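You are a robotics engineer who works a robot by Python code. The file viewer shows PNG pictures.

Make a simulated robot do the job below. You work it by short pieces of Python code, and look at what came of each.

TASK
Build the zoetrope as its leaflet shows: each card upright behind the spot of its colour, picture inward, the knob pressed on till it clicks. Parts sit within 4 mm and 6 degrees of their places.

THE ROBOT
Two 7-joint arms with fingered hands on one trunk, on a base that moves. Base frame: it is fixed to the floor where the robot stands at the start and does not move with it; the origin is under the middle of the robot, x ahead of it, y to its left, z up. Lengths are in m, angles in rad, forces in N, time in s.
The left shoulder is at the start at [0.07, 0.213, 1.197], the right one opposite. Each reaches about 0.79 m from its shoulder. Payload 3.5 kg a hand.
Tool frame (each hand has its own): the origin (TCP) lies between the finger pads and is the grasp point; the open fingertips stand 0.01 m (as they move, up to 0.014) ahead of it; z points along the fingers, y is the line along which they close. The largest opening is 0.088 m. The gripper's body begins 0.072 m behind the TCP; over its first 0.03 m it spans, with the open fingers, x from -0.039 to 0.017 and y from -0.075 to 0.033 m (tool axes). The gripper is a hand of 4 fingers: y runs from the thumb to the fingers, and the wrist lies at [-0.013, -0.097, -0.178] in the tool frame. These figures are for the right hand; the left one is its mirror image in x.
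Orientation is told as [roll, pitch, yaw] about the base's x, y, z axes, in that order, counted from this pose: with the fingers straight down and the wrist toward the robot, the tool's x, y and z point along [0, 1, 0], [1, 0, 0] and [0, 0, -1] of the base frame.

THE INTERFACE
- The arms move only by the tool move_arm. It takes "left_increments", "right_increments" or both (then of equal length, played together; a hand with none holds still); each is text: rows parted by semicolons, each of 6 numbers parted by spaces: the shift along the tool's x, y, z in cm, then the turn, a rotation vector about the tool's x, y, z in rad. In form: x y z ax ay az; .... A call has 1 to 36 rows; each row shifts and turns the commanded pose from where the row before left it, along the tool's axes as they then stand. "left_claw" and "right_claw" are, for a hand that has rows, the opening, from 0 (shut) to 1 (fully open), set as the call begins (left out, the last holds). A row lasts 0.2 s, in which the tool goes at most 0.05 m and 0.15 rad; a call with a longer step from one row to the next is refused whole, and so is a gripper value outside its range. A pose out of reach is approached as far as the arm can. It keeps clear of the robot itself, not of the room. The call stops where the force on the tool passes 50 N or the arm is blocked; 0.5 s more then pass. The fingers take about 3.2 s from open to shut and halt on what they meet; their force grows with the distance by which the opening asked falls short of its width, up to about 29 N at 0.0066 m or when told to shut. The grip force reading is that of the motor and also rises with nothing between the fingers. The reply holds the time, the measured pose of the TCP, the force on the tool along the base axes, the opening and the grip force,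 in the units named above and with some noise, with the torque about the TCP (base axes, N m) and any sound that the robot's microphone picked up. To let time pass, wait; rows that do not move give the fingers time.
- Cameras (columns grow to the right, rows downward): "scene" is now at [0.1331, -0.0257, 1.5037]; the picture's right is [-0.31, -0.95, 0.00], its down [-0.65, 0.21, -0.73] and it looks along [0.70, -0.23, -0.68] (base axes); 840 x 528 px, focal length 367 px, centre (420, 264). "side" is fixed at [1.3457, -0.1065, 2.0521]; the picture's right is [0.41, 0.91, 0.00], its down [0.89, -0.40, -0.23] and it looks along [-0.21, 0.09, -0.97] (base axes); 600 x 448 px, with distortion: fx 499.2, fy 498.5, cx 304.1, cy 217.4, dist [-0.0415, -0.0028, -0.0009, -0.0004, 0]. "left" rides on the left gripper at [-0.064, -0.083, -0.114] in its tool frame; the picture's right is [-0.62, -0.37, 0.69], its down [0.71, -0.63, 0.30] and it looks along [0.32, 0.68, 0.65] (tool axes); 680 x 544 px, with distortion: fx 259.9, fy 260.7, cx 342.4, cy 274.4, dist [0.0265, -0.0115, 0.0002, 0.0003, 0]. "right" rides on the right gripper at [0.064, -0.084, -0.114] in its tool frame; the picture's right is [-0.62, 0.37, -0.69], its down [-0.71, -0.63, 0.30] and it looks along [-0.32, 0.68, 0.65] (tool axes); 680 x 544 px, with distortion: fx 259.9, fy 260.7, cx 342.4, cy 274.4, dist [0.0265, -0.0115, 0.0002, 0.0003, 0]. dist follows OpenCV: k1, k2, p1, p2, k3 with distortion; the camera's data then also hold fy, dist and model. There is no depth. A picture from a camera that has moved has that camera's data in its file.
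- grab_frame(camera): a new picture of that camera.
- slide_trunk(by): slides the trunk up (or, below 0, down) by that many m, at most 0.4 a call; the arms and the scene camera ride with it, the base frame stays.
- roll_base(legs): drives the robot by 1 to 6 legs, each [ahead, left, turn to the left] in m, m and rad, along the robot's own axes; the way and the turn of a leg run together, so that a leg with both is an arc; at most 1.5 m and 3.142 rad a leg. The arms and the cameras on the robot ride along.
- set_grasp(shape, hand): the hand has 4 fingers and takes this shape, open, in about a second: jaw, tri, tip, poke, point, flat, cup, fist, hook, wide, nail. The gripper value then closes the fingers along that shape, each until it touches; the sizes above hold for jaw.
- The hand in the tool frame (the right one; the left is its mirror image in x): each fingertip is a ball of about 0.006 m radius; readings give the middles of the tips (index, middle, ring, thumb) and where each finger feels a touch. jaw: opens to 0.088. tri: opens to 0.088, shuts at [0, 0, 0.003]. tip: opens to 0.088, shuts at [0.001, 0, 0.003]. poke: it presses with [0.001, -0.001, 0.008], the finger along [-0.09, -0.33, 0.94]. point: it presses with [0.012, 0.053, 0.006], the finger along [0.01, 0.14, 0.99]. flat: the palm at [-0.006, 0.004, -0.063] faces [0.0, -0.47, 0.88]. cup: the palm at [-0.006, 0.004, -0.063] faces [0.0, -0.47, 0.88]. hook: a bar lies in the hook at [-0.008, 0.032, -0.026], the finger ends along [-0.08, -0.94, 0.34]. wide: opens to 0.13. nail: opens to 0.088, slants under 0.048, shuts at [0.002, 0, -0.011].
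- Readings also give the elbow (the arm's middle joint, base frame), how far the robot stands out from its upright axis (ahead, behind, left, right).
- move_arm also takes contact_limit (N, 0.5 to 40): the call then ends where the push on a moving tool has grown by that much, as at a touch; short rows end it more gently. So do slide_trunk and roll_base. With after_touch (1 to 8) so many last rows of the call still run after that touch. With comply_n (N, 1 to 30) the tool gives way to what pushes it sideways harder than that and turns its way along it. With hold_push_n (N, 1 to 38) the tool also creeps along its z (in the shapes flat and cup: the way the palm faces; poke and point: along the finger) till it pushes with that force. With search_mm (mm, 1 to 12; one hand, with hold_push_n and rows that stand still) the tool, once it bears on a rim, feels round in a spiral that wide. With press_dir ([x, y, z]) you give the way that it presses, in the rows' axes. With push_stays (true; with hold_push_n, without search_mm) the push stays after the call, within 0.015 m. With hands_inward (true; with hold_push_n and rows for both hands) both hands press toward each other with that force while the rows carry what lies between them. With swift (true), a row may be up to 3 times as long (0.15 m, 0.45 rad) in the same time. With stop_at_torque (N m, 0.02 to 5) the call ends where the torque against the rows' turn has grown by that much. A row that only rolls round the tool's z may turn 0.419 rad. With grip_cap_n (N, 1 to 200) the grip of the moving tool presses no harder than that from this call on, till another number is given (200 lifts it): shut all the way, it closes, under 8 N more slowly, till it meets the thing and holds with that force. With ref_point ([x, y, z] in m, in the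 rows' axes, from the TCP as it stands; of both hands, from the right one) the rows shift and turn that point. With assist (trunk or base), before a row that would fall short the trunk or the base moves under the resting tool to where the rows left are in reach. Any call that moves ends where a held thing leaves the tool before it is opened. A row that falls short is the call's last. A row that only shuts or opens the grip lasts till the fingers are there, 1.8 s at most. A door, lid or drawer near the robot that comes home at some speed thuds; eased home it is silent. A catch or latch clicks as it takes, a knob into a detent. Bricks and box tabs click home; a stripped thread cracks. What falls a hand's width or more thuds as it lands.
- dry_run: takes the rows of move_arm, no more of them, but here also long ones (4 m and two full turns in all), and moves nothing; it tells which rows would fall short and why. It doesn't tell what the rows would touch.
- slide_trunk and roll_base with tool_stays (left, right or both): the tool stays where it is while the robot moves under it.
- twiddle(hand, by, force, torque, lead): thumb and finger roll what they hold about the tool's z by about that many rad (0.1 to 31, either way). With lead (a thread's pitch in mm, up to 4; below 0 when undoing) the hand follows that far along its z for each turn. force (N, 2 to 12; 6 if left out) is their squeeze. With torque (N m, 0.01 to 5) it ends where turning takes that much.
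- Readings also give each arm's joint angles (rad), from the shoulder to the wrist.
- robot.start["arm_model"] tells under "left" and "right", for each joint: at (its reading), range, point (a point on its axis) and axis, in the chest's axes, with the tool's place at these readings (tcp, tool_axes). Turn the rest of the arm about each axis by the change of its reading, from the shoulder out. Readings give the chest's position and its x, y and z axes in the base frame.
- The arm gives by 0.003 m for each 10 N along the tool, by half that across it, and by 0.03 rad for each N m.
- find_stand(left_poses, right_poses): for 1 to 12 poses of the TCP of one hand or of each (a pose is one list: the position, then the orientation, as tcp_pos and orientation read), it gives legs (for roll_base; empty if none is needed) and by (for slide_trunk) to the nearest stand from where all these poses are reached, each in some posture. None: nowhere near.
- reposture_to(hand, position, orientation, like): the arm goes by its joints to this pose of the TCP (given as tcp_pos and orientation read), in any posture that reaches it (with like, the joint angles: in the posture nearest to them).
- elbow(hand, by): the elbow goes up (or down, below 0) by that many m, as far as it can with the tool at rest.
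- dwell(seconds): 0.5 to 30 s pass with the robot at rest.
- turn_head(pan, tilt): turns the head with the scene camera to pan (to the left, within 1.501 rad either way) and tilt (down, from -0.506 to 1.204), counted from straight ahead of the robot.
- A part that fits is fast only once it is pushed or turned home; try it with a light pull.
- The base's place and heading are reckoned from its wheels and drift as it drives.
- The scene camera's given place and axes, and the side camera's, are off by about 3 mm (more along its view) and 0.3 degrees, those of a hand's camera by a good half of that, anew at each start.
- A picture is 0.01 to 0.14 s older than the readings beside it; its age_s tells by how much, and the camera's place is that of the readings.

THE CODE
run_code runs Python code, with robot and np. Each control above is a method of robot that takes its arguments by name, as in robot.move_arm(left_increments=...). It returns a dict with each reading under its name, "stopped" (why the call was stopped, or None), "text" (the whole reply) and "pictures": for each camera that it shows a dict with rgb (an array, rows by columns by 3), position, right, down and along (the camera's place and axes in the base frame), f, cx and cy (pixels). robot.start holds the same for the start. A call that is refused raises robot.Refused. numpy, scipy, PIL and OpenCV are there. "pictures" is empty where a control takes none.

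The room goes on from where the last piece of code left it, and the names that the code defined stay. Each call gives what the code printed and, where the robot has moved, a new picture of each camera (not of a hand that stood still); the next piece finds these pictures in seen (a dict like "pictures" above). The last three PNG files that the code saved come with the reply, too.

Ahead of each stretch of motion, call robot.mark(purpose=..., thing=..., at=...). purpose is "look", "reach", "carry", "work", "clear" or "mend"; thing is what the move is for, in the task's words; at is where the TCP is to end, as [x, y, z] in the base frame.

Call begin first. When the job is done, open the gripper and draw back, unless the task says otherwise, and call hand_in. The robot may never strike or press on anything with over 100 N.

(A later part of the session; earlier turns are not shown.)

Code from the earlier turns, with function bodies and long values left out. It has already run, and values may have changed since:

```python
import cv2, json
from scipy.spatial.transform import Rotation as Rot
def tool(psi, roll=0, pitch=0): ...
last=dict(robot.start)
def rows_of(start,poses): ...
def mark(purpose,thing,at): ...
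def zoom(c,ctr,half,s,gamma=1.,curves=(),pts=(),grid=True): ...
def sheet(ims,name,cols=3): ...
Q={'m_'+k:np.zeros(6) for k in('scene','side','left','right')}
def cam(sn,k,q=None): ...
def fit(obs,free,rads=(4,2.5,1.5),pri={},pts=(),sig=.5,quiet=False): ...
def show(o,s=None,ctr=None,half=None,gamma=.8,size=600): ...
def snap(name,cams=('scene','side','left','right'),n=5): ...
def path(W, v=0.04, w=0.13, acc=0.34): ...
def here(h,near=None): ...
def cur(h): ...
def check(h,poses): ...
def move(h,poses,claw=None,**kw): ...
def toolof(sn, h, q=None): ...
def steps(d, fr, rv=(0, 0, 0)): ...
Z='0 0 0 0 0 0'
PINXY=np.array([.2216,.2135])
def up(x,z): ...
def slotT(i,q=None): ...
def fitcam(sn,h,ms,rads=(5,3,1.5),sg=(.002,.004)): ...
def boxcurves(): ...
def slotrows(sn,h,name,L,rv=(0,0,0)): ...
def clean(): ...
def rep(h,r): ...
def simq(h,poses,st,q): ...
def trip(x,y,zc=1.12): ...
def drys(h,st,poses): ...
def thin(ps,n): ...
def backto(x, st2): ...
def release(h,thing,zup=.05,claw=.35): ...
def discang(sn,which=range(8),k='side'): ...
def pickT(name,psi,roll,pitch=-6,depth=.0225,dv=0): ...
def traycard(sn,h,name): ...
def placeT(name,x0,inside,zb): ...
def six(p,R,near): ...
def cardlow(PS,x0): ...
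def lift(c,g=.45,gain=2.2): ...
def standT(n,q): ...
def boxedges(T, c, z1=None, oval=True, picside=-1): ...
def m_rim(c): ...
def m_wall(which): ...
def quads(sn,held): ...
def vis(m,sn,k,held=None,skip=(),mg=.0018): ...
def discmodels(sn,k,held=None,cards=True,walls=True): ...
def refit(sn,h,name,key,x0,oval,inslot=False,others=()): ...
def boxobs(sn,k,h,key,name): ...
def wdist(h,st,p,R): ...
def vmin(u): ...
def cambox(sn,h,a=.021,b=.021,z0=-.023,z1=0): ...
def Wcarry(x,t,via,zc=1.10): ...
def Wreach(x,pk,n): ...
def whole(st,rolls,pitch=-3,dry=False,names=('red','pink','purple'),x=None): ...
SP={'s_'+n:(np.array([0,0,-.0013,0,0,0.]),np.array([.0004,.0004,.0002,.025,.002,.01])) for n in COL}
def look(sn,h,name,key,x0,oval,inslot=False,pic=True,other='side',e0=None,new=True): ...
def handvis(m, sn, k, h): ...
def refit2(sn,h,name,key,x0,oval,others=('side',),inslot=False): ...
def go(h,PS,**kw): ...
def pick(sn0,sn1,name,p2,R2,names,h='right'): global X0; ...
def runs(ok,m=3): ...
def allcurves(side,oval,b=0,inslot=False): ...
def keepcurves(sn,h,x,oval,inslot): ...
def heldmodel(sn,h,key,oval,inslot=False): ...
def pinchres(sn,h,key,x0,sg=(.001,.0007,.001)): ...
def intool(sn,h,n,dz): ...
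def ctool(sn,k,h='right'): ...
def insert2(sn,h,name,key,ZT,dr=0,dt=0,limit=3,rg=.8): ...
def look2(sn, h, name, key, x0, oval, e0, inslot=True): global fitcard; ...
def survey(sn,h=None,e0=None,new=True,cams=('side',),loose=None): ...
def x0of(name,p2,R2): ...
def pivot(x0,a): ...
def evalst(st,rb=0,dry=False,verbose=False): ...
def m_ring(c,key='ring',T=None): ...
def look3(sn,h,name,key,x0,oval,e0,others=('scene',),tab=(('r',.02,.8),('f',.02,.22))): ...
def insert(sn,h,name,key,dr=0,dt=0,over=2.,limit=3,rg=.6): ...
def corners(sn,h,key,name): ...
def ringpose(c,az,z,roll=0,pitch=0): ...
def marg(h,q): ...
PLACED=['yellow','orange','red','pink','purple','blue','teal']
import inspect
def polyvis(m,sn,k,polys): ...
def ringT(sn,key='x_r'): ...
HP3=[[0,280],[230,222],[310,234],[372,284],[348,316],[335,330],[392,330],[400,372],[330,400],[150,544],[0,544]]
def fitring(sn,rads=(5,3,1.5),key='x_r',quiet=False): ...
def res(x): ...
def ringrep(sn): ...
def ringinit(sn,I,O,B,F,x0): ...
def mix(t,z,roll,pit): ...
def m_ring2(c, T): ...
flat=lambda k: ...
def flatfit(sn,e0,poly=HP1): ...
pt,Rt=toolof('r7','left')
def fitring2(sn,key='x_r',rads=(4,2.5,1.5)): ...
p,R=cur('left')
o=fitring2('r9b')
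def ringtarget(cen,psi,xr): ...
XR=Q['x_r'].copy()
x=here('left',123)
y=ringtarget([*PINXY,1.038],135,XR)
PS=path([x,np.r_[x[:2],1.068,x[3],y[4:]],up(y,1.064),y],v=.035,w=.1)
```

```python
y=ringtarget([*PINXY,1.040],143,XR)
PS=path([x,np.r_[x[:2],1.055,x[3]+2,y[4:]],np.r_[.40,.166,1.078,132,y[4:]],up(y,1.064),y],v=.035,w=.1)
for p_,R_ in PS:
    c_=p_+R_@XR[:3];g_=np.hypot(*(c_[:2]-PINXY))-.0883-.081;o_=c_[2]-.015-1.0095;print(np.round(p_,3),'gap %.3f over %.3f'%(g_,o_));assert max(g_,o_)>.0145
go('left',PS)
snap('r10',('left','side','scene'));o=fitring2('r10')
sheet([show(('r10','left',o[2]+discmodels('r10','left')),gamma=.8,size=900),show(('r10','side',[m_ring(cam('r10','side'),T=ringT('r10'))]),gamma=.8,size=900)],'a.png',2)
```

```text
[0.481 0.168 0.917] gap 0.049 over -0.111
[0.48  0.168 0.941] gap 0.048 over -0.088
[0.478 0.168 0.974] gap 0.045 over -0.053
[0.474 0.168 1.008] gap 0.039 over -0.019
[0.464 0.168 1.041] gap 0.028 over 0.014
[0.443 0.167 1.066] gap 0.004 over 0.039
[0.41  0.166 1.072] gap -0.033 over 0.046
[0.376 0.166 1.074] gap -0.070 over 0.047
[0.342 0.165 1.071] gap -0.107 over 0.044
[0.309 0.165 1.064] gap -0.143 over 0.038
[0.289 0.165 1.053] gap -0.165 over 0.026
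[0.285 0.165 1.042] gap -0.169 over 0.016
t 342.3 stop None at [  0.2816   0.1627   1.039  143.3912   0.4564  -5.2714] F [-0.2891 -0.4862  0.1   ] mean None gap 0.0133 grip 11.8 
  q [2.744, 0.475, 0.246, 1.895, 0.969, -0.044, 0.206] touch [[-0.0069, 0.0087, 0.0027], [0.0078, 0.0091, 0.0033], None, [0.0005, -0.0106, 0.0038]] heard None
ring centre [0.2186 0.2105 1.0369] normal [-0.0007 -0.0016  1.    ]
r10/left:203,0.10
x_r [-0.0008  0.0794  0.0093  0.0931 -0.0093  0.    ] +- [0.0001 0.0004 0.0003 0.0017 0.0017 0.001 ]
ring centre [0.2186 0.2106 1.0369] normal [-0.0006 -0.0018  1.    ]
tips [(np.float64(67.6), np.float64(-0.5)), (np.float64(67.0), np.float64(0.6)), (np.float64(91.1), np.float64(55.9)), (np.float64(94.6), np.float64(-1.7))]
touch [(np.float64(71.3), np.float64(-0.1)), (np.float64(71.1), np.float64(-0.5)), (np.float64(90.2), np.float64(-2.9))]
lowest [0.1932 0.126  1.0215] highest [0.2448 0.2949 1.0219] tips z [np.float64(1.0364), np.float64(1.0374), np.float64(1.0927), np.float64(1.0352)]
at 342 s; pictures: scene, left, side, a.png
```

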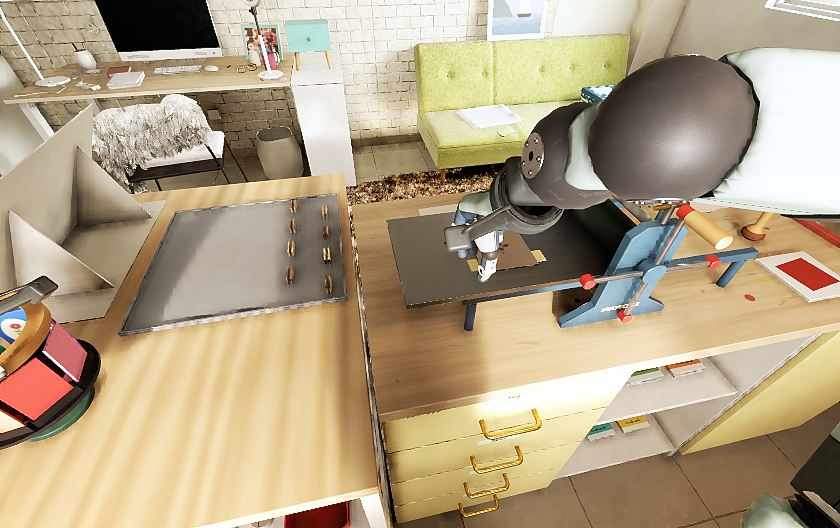

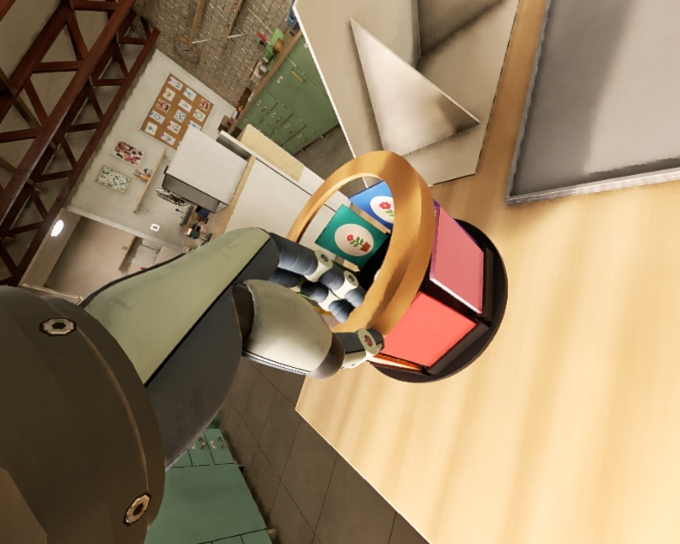

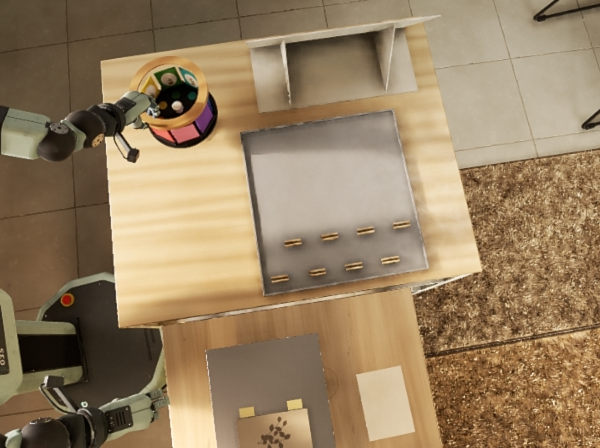

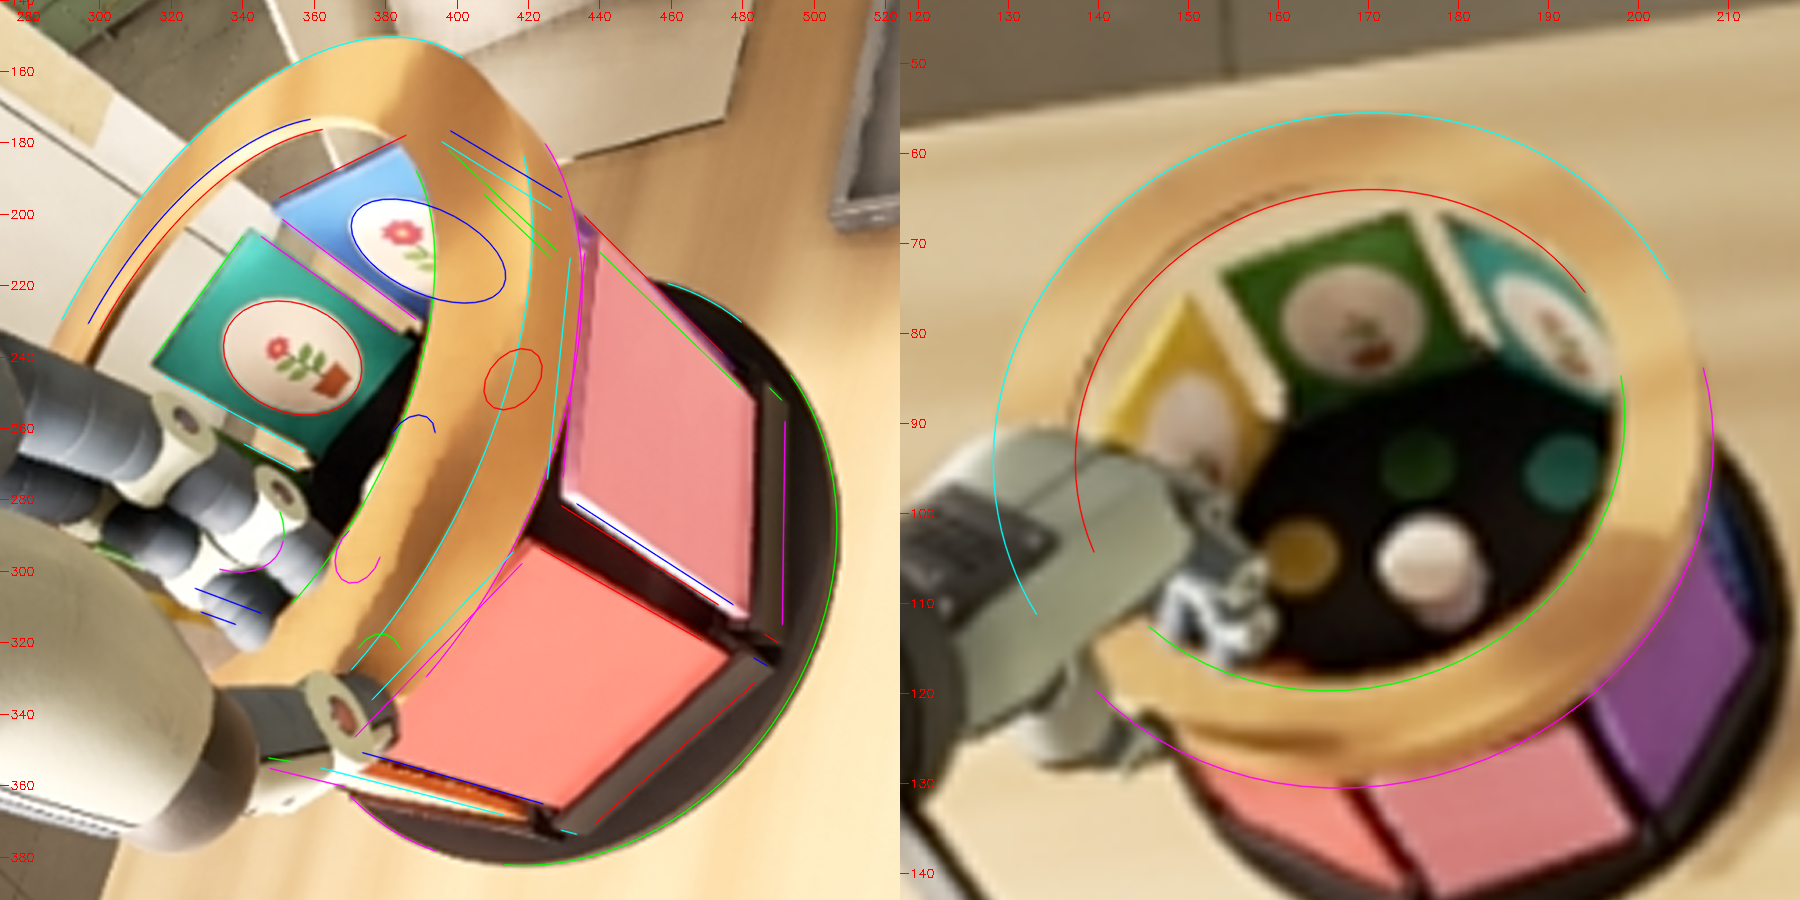

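```python
def ringvis(m,sn,k,T,mg=.002):
    c=cam(sn,k);p,R=T(Q);ro,ri,th,tf=Q['ringd'];keep=[];o=R.T@(c['position']-p)
    for j,C in enumerate(m(Q,c)):
        d=(C-c['position'])@R;ok=np.ones(len(C),bool)
        for z in np.linspace(mg,-th-mg,20):
            t=(z-o[2])/d[:,2];r=np.hypot(o[0]+t*d[:,0],o[1]+t*d[:,1]);ok&=~((t<1.0)&(r<ro+mg)&(r>(ri if z>-tf-mg else .084)-mg))
        i=0
        while i<len(ok):
            e=i
            while e<len(ok) and ok[e]: e+=1
            if e-i>=3: keep.append((j,i,e))
            i=e+1
    return lambda q,c:(lambda cv:[cv[j][a:b] for j,a,b in keep])(m(q,c))
def ringlook(sn,spoly,e0=None):
    T=ringT(sn);Q['e_'+sn+'left']=np.zeros(6) if e0 is None else np.array(e0,float).copy()
    for n in PLACED: Q['s_'+n]=SP['s_'+n][0].copy()
    ms=[polyvis(ringvis(m,sn,'left',T),sn,'left',[HP3]) for m in discmodels(sn,'left')];ms=[m for m in ms if len(m(Q,cam(sn,'left')))]
    oc=fitcam(sn,'left',ms,rads=(2.5,2,1.5),sg=(.002,.003));print('hand cam only',(T(Q)[0]-[*PINXY,1.0135])*1e3,T(Q)[1][:,2])
    cs=cam(sn,'side');md=[polyvis(ringvis(m,sn,'side',T),sn,'side',[spoly]) for m in discmodels(sn,'side')];md=[m for m in md if len(m(Q,cs))]
    os_=(sn,'side',[polyvis(m_ring(cs,T=T),sn,'side',[spoly])]+md);ks=['s_'+n for n in PLACED]
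    fit([oc,os_],['e_'+sn+'left']+ks,rads=(1.5,1.2),pri={k:SP[k] for k in ks},quiet=True);print('both',(T(Q)[0]-[*PINXY,1.0135])*1e3,T(Q)[1][:,2],'e',Q['e_'+sn+'left'])
    print({n:round(float(Q['s_'+n][3]),3) for n in PLACED})
    p,R=T(Q);W_,T_,H_=Q['x_dim'][:3]
    for n in PLACED:
        pc,Rc_=standT(n,Q);P=np.array([pc+Rc_@[sx*W_/2,sy*T_/2,0] for sx in(-1,1) for sy in(-1,1)]);L=(P-p)@R;print(n,'corner r %.1f z %.1f'%(np.hypot(L[:,0],L[:,1]).max()*1e3,L[:,2].mean()*1e3),end='; ')
    sheet([show(oc,gamma=.8,size=900),show(os_,gamma=.8,size=900)],'a.png',2)
print(Q['x_dim'])
ringlook('r10',[[110,100],[130,87],[142,89],[156,95],[162,112],[152,120],[148,130],[130,135],[110,150]])
```

```text
[0.0258 0.0015 0.0881 0.018  0.0282 0.0408]
r10/left:279,0.22
e_r10left [-0.001   0.0005  0.0001 -0.0032 -0.0001 -0.002 ] +- [0.0004 0.0003 0.0005 0.0017 0.0021 0.0007]
hand cam only [-3.8994 -2.3736 23.3113] [-0.0007  0.0014  1.    ]
both [-4.4651 -2.9595 22.4406] [-0.0039 -0.005   1.    ] e [-0.0018 -0.0004 -0.0005  0.0032 -0.0034 -0.0001]
{'yellow': -0.026, 'orange': 0.009, 'red': 0.007, 'pink': 0.025, 'purple': -0.018, 'blue': -0.008, 'teal': -0.015, 'green': -0.006}
yellow corner r 70.1 z -26.1; orange corner r 76.5 z -26.2; red corner r 80.3 z -26.5; pink corner r 83.5 z -26.9; purple corner r 79.9 z -27.0; blue corner r 78.7 z -26.7; teal corner r 74.3 z -26.4; green corner r 71.6 z -26.1;
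at 342 s; pictures: a.png
```

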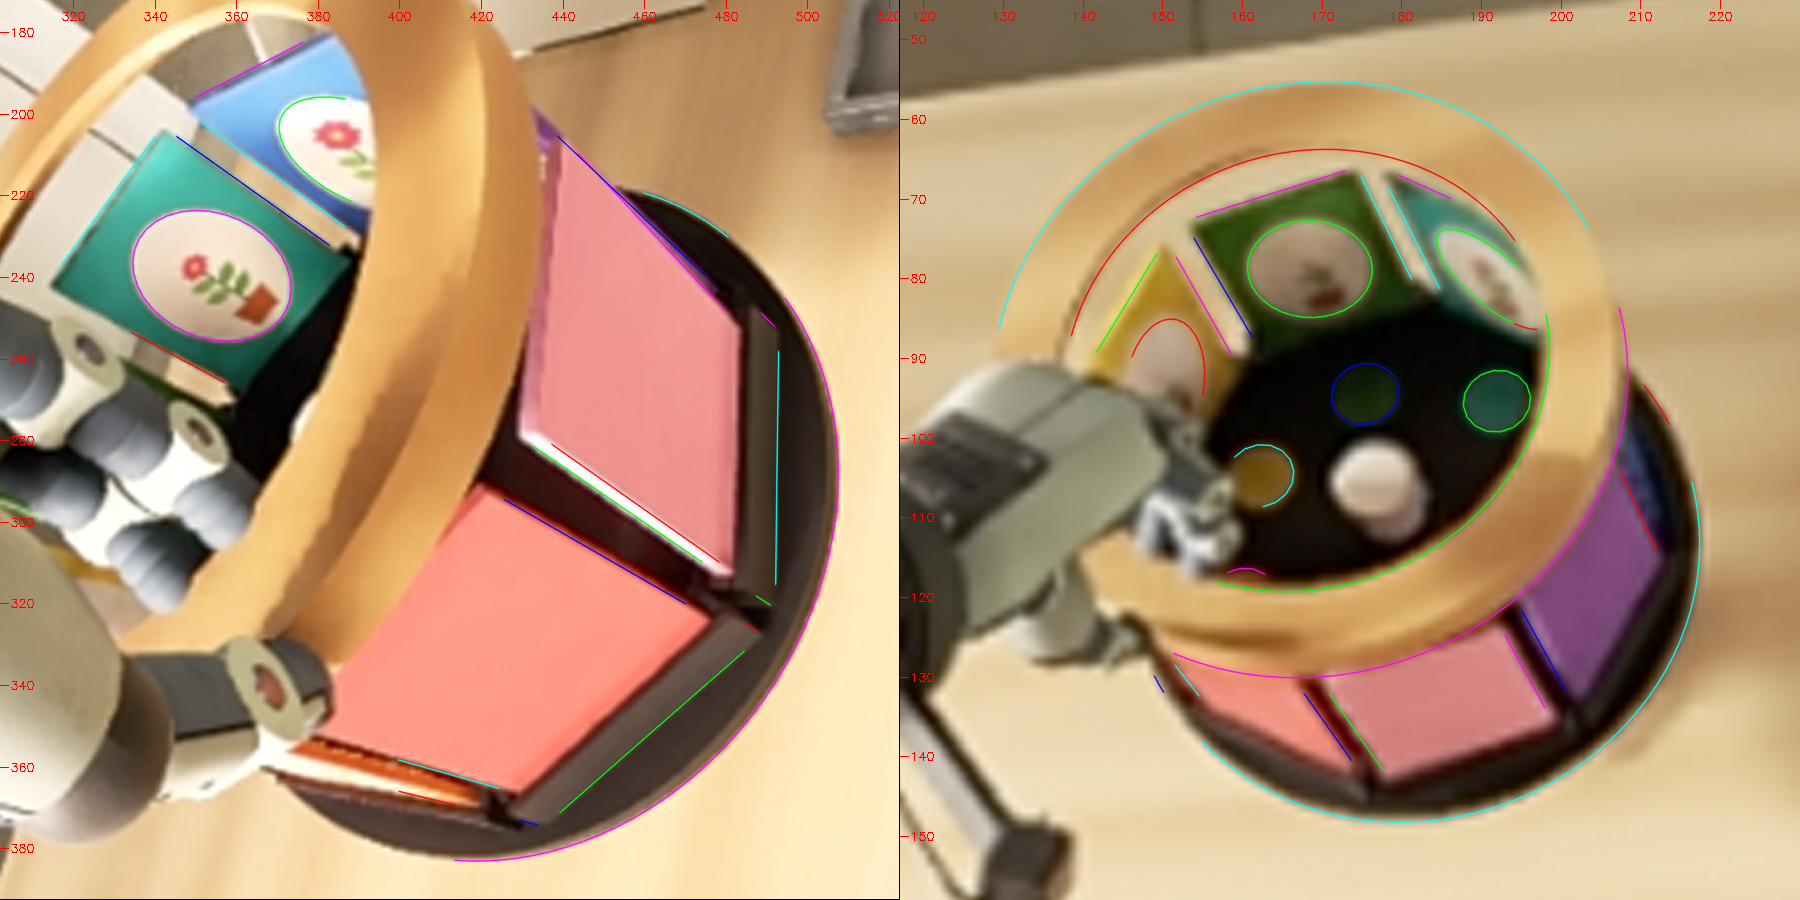

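```python
src=inspect.getsource(ringlook).replace('sx*W_/2,sy*T_/2','sx*W_,sy*T_');exec(src)
pt,Rt=toolof('r10','left')
go('left',steps(Rt.T@[.0043,.0027,-.0082],[1,1.3,.7])+'; '+Z)
snap('r11',('left','side','scene'));o=fitring2('r11')
SPOLY=[[110,100],[130,88],[144,90],[158,97],[164,114],[154,122],[150,132],[130,137],[110,150]]
ringlook('r11',SPOLY)
```

```text
t 343.4 stop None at [  0.2867   0.1667   1.0334 143.2767   0.4564  -5.2714] F [-0.3154  0.023  -0.2   ] mean None gap 0.0134 grip 12.3 
  q [2.717, 0.464, 0.255, 1.895, 0.965, -0.033, 0.23] touch [[-0.007, 0.0093, 0.0036], [0.0078, 0.009, 0.0032], None, [0.0006, -0.0102, 0.0035]] heard None
ring centre [0.2236 0.217  1.0307] normal [-0.0082  0.0078  0.9999]
r11/left:205,0.09
x_r [-0.0029  0.0794  0.0098  0.1027 -0.0062  0.    ] +- [0.0001 0.0003 0.0003 0.0015 0.0016 0.001 ]
ring centre [0.2237 0.217  1.0308] normal [-0.0078  0.0091  0.9999]
tips [(np.float64(67.4), np.float64(-0.7)), (np.float64(67.4), np.float64(0.4)), (np.float64(91.3), np.float64(55.8)), (np.float64(92.6), np.float64(-1.3))]
touch [(np.float64(70.5), np.float64(-1.1)), (np.float64(71.5), np.float64(-0.6)), (np.float64(89.9), np.float64(-2.9))]
lowest [0.1659 0.2836 1.0145] highest [0.281  0.1497 1.0166] tips z [np.float64(1.0309), np.float64(1.032), np.float64(1.0876), np.float64(1.0305)]
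r11/left:265,0.21
e_r11left [-0.0002 -0.0004 -0.0014 -0.0025 -0.0004 -0.0017] +- [0.0004 0.0004 0.0005 0.0017 0.002  0.0008]
hand cam only [ 2.0301  3.1432 15.6875] [-0.0081  0.0116  0.9999]
both [ 1.4606  2.4879 15.2116] [-0.0122  0.0052  0.9999] e [-0.0011 -0.0014 -0.0015  0.0039 -0.0045  0.0005]
{'yellow': -0.01, 'orange': 0.0, 'red': 0.012, 'pink': 0.02, 'purple': -0.018, 'blue': -0.004, 'teal': -0.013, 'green': -0.005}
yellow corner r 82.4 z -19.0; orange corner r 83.2 z -19.8; red corner r 82.4 z -20.2; pink corner r 80.8 z -20.1; purple corner r 76.2 z -19.4; blue corner r 78.8 z -18.6; teal corner r 80.4 z -18.1; green corner r 82.7 z -18.4;
at 343 s; pictures: scene, left, side, a.png
```

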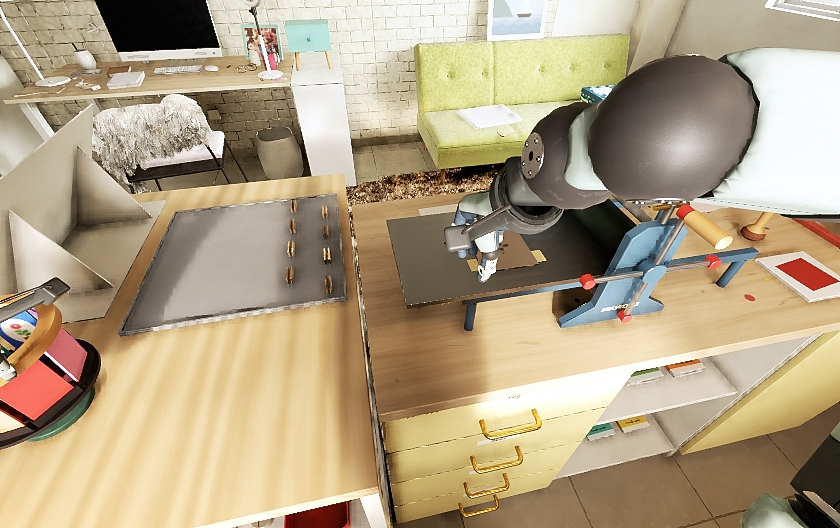

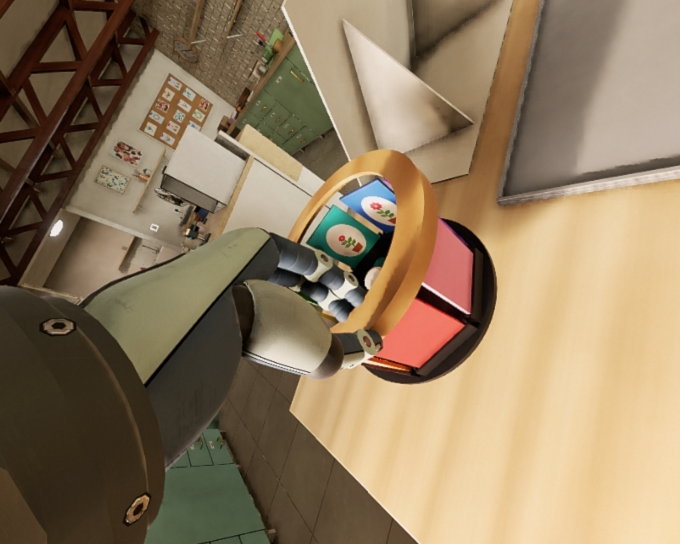

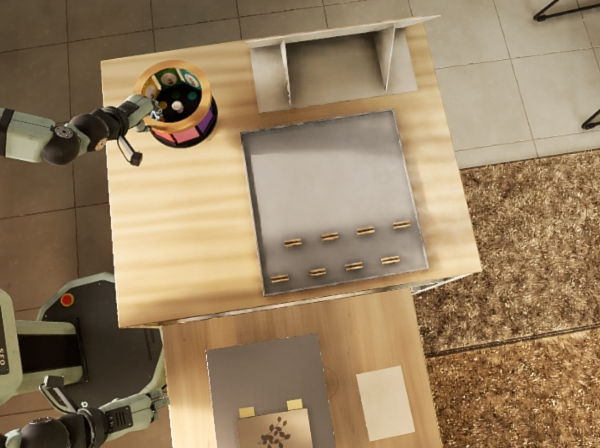

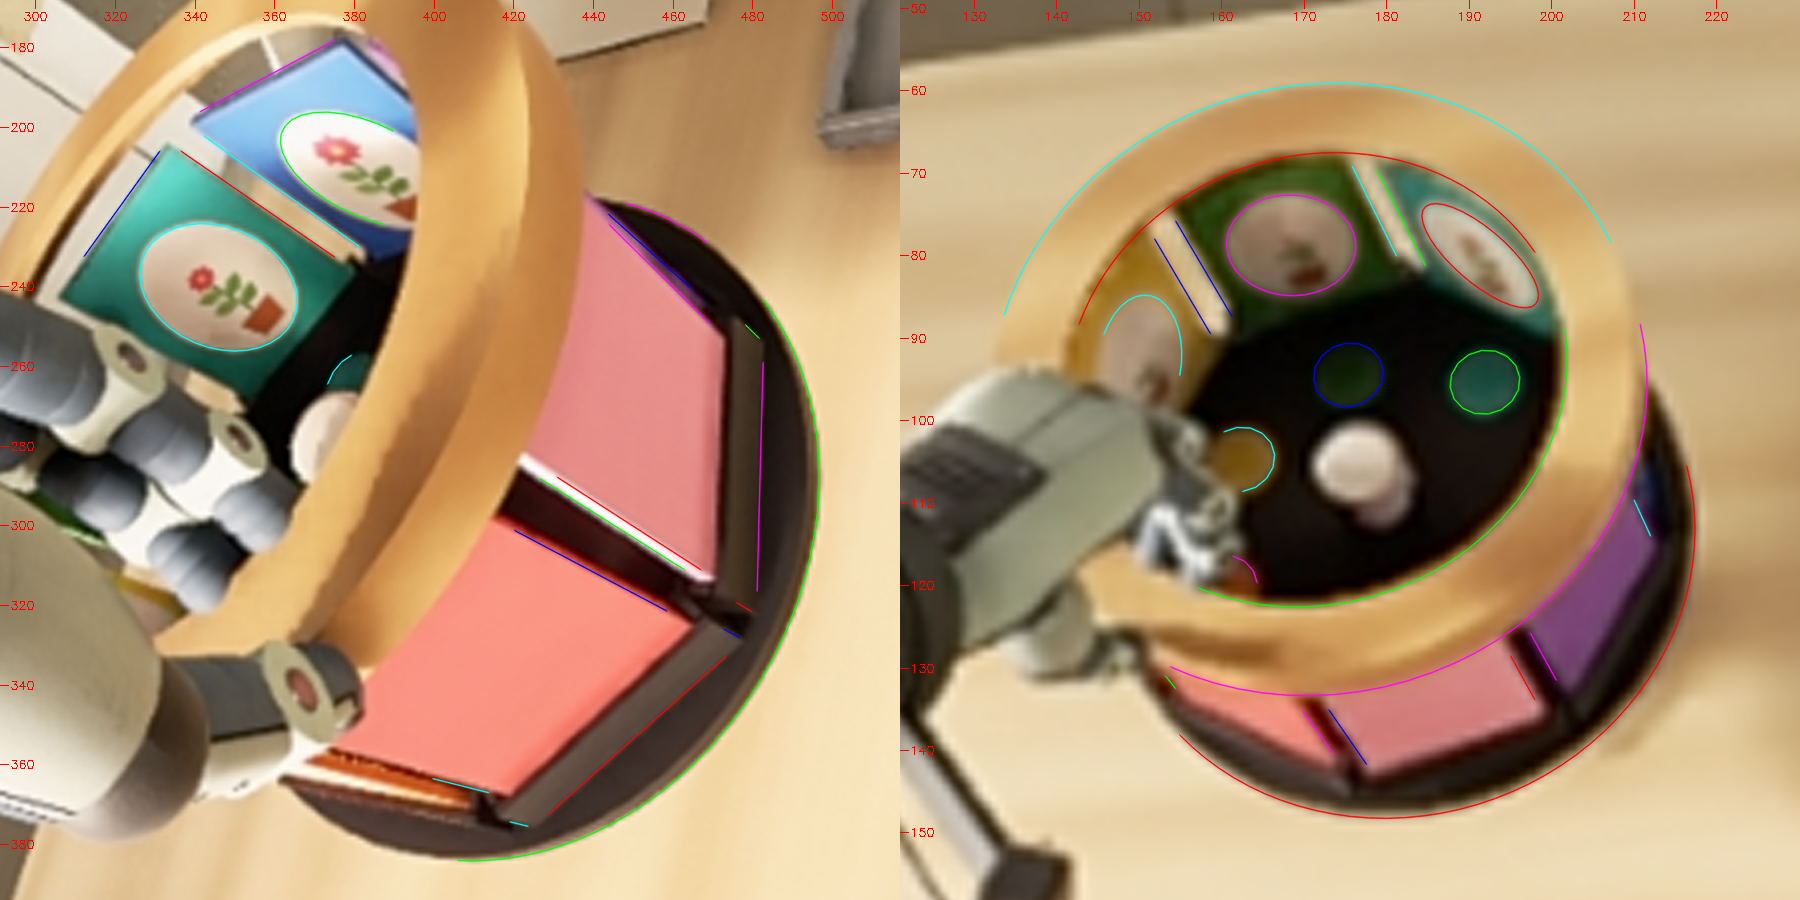

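```python
def ringrows(sn,L,tilt):
    # L: cumulative shifts of the ring's centre (mm) and the share of the tilt mended
    pt,Rt=toolof(sn,'left');p,R=ringT(sn)(Q);ax=np.cross([tilt[0],tilt[1],1],[0,0,1.]);o=[]
    for x,y,z,f in L:
        RL=Rot.from_rotvec(ax*f).as_matrix();p2=p+np.array([x,y,z])*1e-3+RL@(pt-p);o.append((Rt.T@(p2-pt),Rt.T@RL@Rt))
    return rows_of((np.zeros(3),np.eye(3)),o)
go('left',ringrows('r11',[(-.8,-1.7,-.8,.7),(-1.,-2.3,-2.2,1),(-1.,-2.3,-4.7,1),(-1.,-2.3,-7.2,1)],(-.009,.007)),contact_limit=2.5)
snap('r12',('left','side','scene'));o=fitring2('r12');ringlook('r12',SPOLY)
```

```text
t 344.7 stop None at [  0.2864   0.1655   1.0235 143.3661   0.171   -5.6723] F [ 0.6308 -0.046  -0.9   ] mean None gap 0.0134 grip 12.2 
  q [2.71, 0.471, 0.25, 1.918, 0.958, 0.003, 0.248] touch [[-0.0066, 0.0095, 0.0032], [0.008, 0.0086, 0.0025], None, [0.0011, -0.0097, 0.003]] heard None
ring centre [0.223  0.2132 1.0225] normal [-0.0013 -0.0032  1.    ]
r12/left:206,0.08
x_r [-0.0029  0.0794  0.0096  0.1012 -0.0062  0.    ] +- [0.0001 0.0003 0.0003 0.0016 0.0016 0.001 ]
ring centre [0.223  0.2133 1.0225] normal [-0.0006 -0.0024  1.    ]
tips [(np.float64(67.4), np.float64(-0.7)), (np.float64(67.6), np.float64(0.3)), (np.float64(91.2), np.float64(55.8)), (np.float64(92.6), np.float64(-1.3))]
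touch [(np.float64(70.3), np.float64(-0.7)), (np.float64(72.0), np.float64(0.0)), (np.float64(89.4), np.float64(-2.4))]
lowest [0.2006 0.1279 1.0071] highest [0.2462 0.2985 1.0075] tips z [np.float64(1.0217), np.float64(1.0227), np.float64(1.0781), np.float64(1.0211)]
r12/left:250,0.22
e_r12left [-0.0012  0.0013 -0.0006 -0.0017 -0.0014 -0.0025] +- [0.0003 0.0004 0.0005 0.0019 0.002  0.0008]
hand cam only [0.4969 1.3672 8.0245] [-0.0021 -0.0007  1.    ]
both [0.0681 0.8146 7.7386] [-0.0056 -0.0062  1.    ] e [-0.0019  0.0004 -0.0006  0.0038 -0.005  -0.0011]
{'yellow': -0.009, 'orange': 0.0, 'red': 0.014, 'pink': 0.019, 'purple': -0.022, 'blue': -0.004, 'teal': -0.012, 'green': -0.004}
yellow corner r 80.6 z -11.1; orange corner r 81.5 z -11.4; red corner r 82.4 z -11.8; pink corner r 81.9 z -12.3; purple corner r 78.0 z -12.4; blue corner r 79.3 z -12.0; teal corner r 79.3 z -11.5; green corner r 80.6 z -11.3;
at 345 s; pictures: scene, left, side, a.png
```

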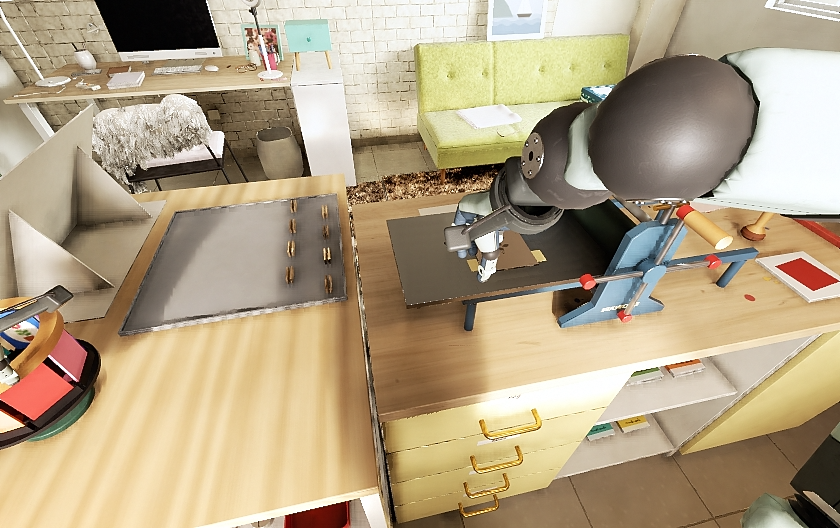

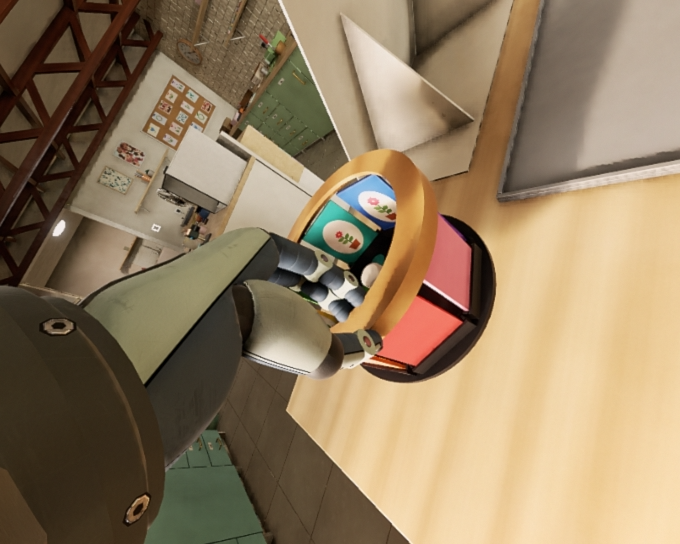

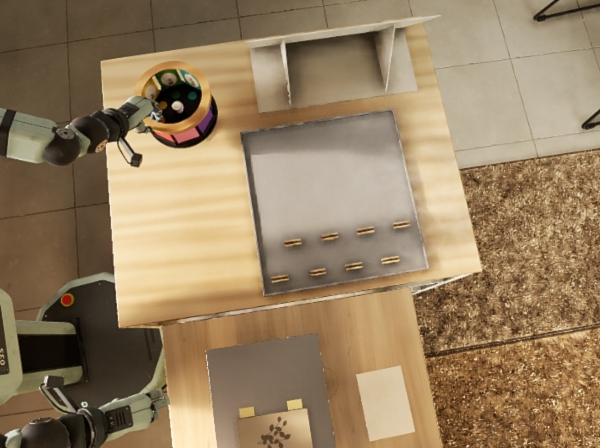

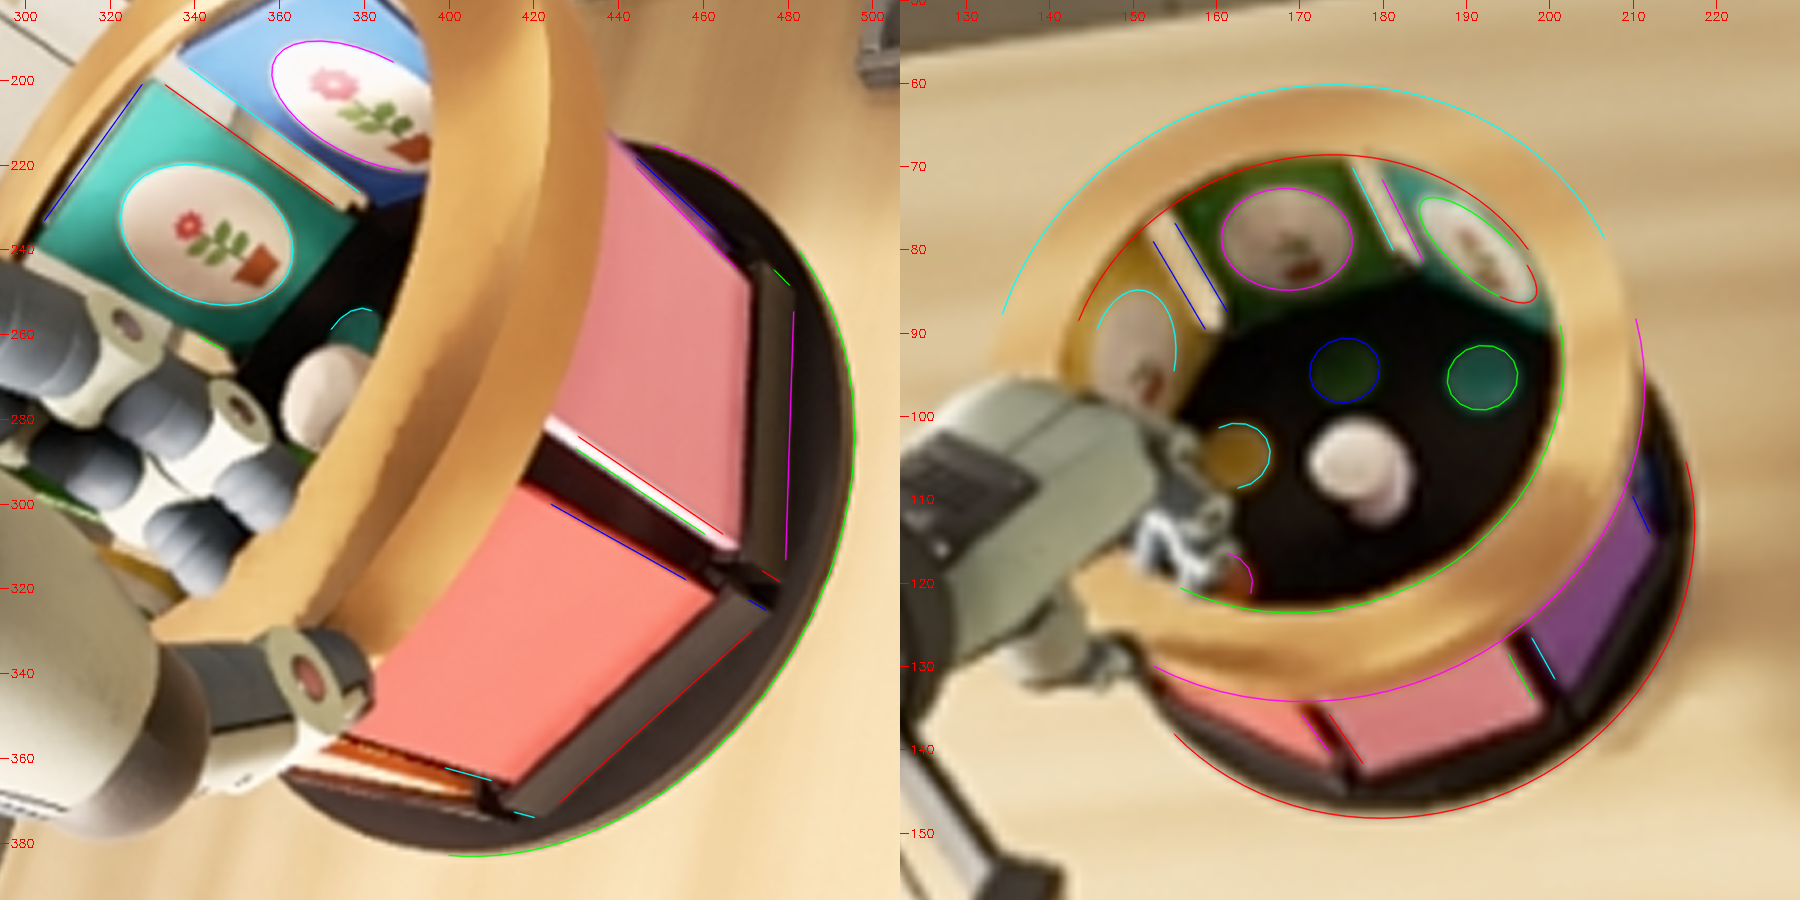

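```python
go('left',ringrows('r12',[(-.1,-.4,-2.8,.5),(-.2,-.8,-5.2,1),(-.2,-.8,-7,1),(-.2,-.8,-8.3,1),(-.2,-.8,-8.3,1),(-.2,-.8,-8.3,1)],(-.002,-.002)),contact_limit=2.5)
snap('r13',('left','side','scene'));o=fitring2('r13');ringlook('r13',SPOLY)
```

```text
t 346.1 stop None at [  0.2866   0.1643   1.0148 143.2515   0.171   -5.6723] F [ 0.4813  0.9478 -0.4   ] mean [-0.1996  0.1763 -0.57  ] gap 0.0134 grip 12.6 
  q [2.695, 0.475, 0.248, 1.932, 0.951, 0.024, 0.264] touch [[-0.0066, 0.0088, 0.0029], [0.0074, 0.0093, 0.0029], None, [0.0007, -0.0089, 0.0031]] heard None
ring centre [0.2229 0.2125 1.0146] normal [0.0021 0.001  1.    ]
r13/left:206,0.09
x_r [-0.0025  0.0793  0.0095  0.1014 -0.0031  0.    ] +- [0.0001 0.0003 0.0003 0.0015 0.0016 0.001 ]
ring centre [0.2229 0.2126 1.0146] normal [0.003  0.0013 1.    ]
tips [(np.float64(66.3), np.float64(0.7)), (np.float64(67.4), np.float64(0.1)), (np.float64(91.0), np.float64(55.6)), (np.float64(92.8), np.float64(-2.1))]
touch [(np.float64(70.9), np.float64(-0.6)), (np.float64(71.0), np.float64(-0.5)), (np.float64(88.5), np.float64(-2.6))]
lowest [0.3037 0.248  0.9991] highest [0.1422 0.1764 0.9997] tips z [np.float64(1.0152), np.float64(1.0146), np.float64(1.0701), np.float64(1.0124)]
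r13/left:225,0.21
e_r13left [-0.0001  0.0012 -0.0006 -0.0036 -0.0018 -0.0013] +- [0.0003 0.0003 0.0005 0.0018 0.002  0.0007]
hand cam only [ 1.3905  0.1582 -0.0203] [0.0012 0.0049 1.    ]
both [ 0.8932 -0.4956 -0.2362] [-0.0034 -0.0014  1.    ] e [-0.0011 -0.0002 -0.0004  0.0027 -0.0064 -0.0018]
{'yellow': -0.011, 'orange': 0.0, 'red': 0.015, 'pink': -0.005, 'purple': -0.013, 'blue': -0.002, 'teal': -0.008, 'green': -0.011}
yellow corner r 79.9 z -3.6; orange corner r 80.2 z -3.7; red corner r 81.0 z -3.9; pink corner r 79.2 z -4.0; purple corner r 79.6 z -4.0; blue corner r 81.1 z -3.7; teal corner r 80.7 z -3.5; green corner r 80.4 z -3.5;
at 346 s; pictures: scene, left, side, a.png
```

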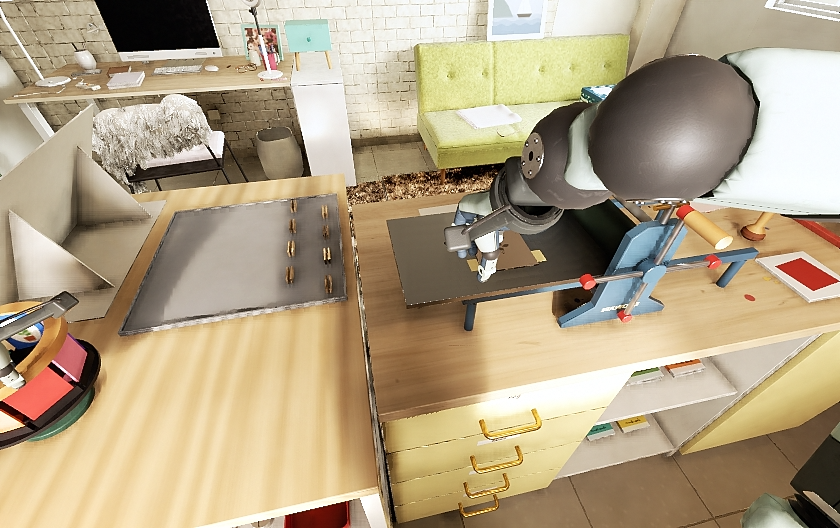

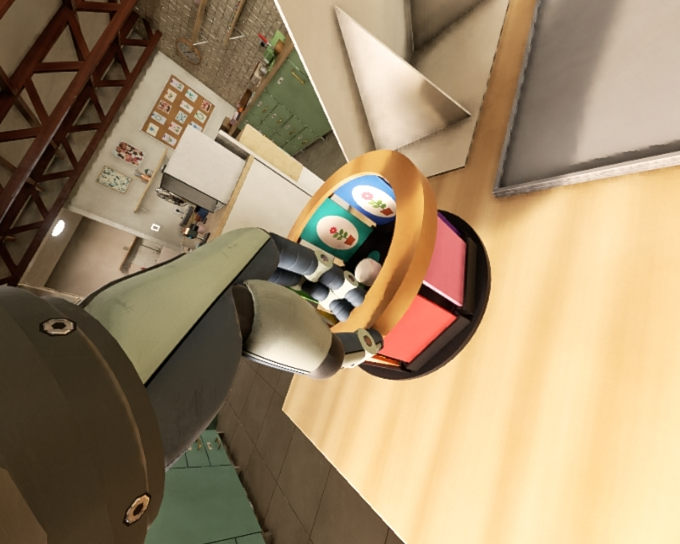

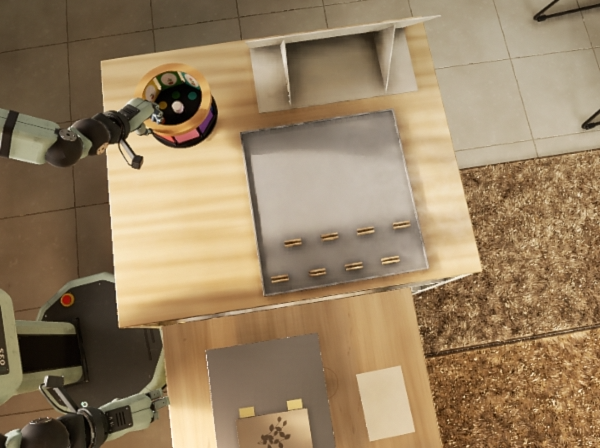

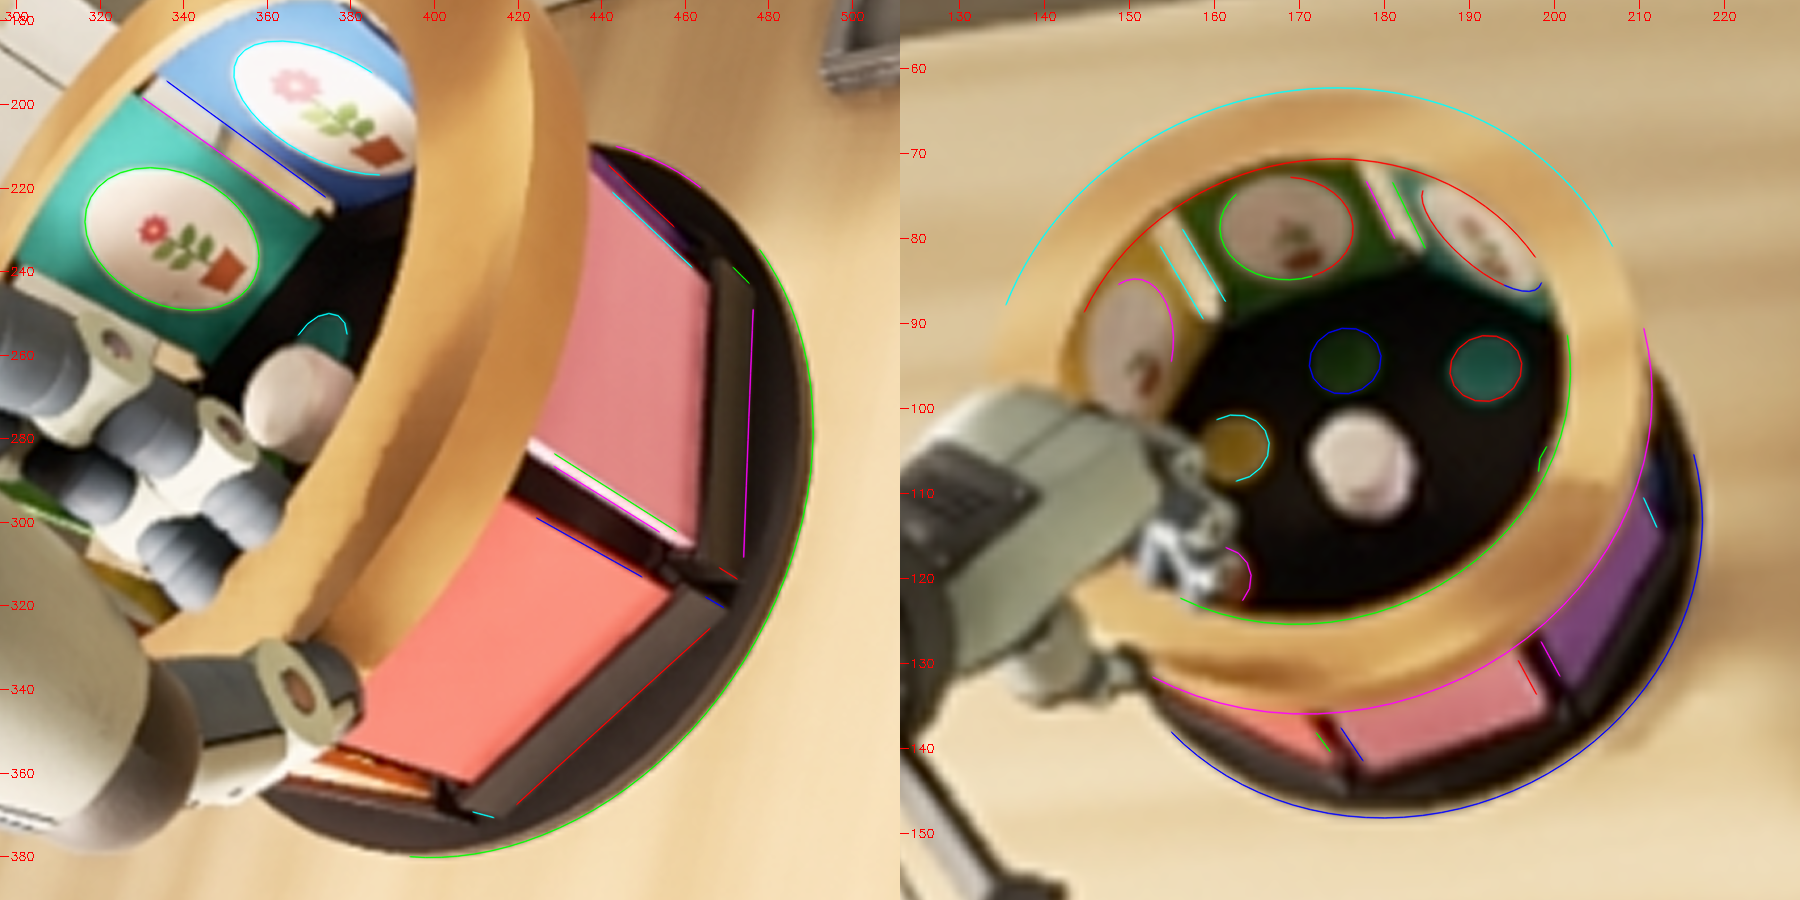

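```python
x=here('left',143);y=np.array([.40,.14,1.11,143,0,-3])
PS=path([x,up(x,1.085),y],v=.035,w=.1,acc=.34)
check('left',PS)
p0,R0_=cur('left')
rw='; '.join([Z]*4)+'; '+rows_of((p0,R0_),PS)
print([np.round(p_,3) for p_,_ in PS])
mark('clear','ring',y[:3]);go('left',rw,claw=.5)
snap('f1',('left','side','scene'))
```

```text
rows 7 err 0.0000 margin 0.08 wd 0.362 leaflet [0.607 0.43  0.373 0.272 0.272] q [ 2.89  0.27  0.49  1.96  1.1  -0.36  0.39] elbow [ 0.428 -0.168  1.394]
every row is in reach
[array([0.287, 0.164, 1.026]), array([0.294, 0.163, 1.047]), array([0.313, 0.159, 1.072]), array([0.339, 0.153, 1.09 ]), array([0.369, 0.147, 1.102]), array([0.39 , 0.142, 1.108]), array([0.4 , 0.14, 1.11])]
t 350.1 stop None at [  0.3995   0.1401   1.1121 142.9043   0.2288  -3.3805] F [0.0953 0.4369 0.5   ] mean None gap 0.0426 grip 0.1 
  q [2.897, 0.269, 0.496, 1.963, 1.117, -0.36, 0.386] touch None heard None
at 350 s; pictures: scene, left, side
```

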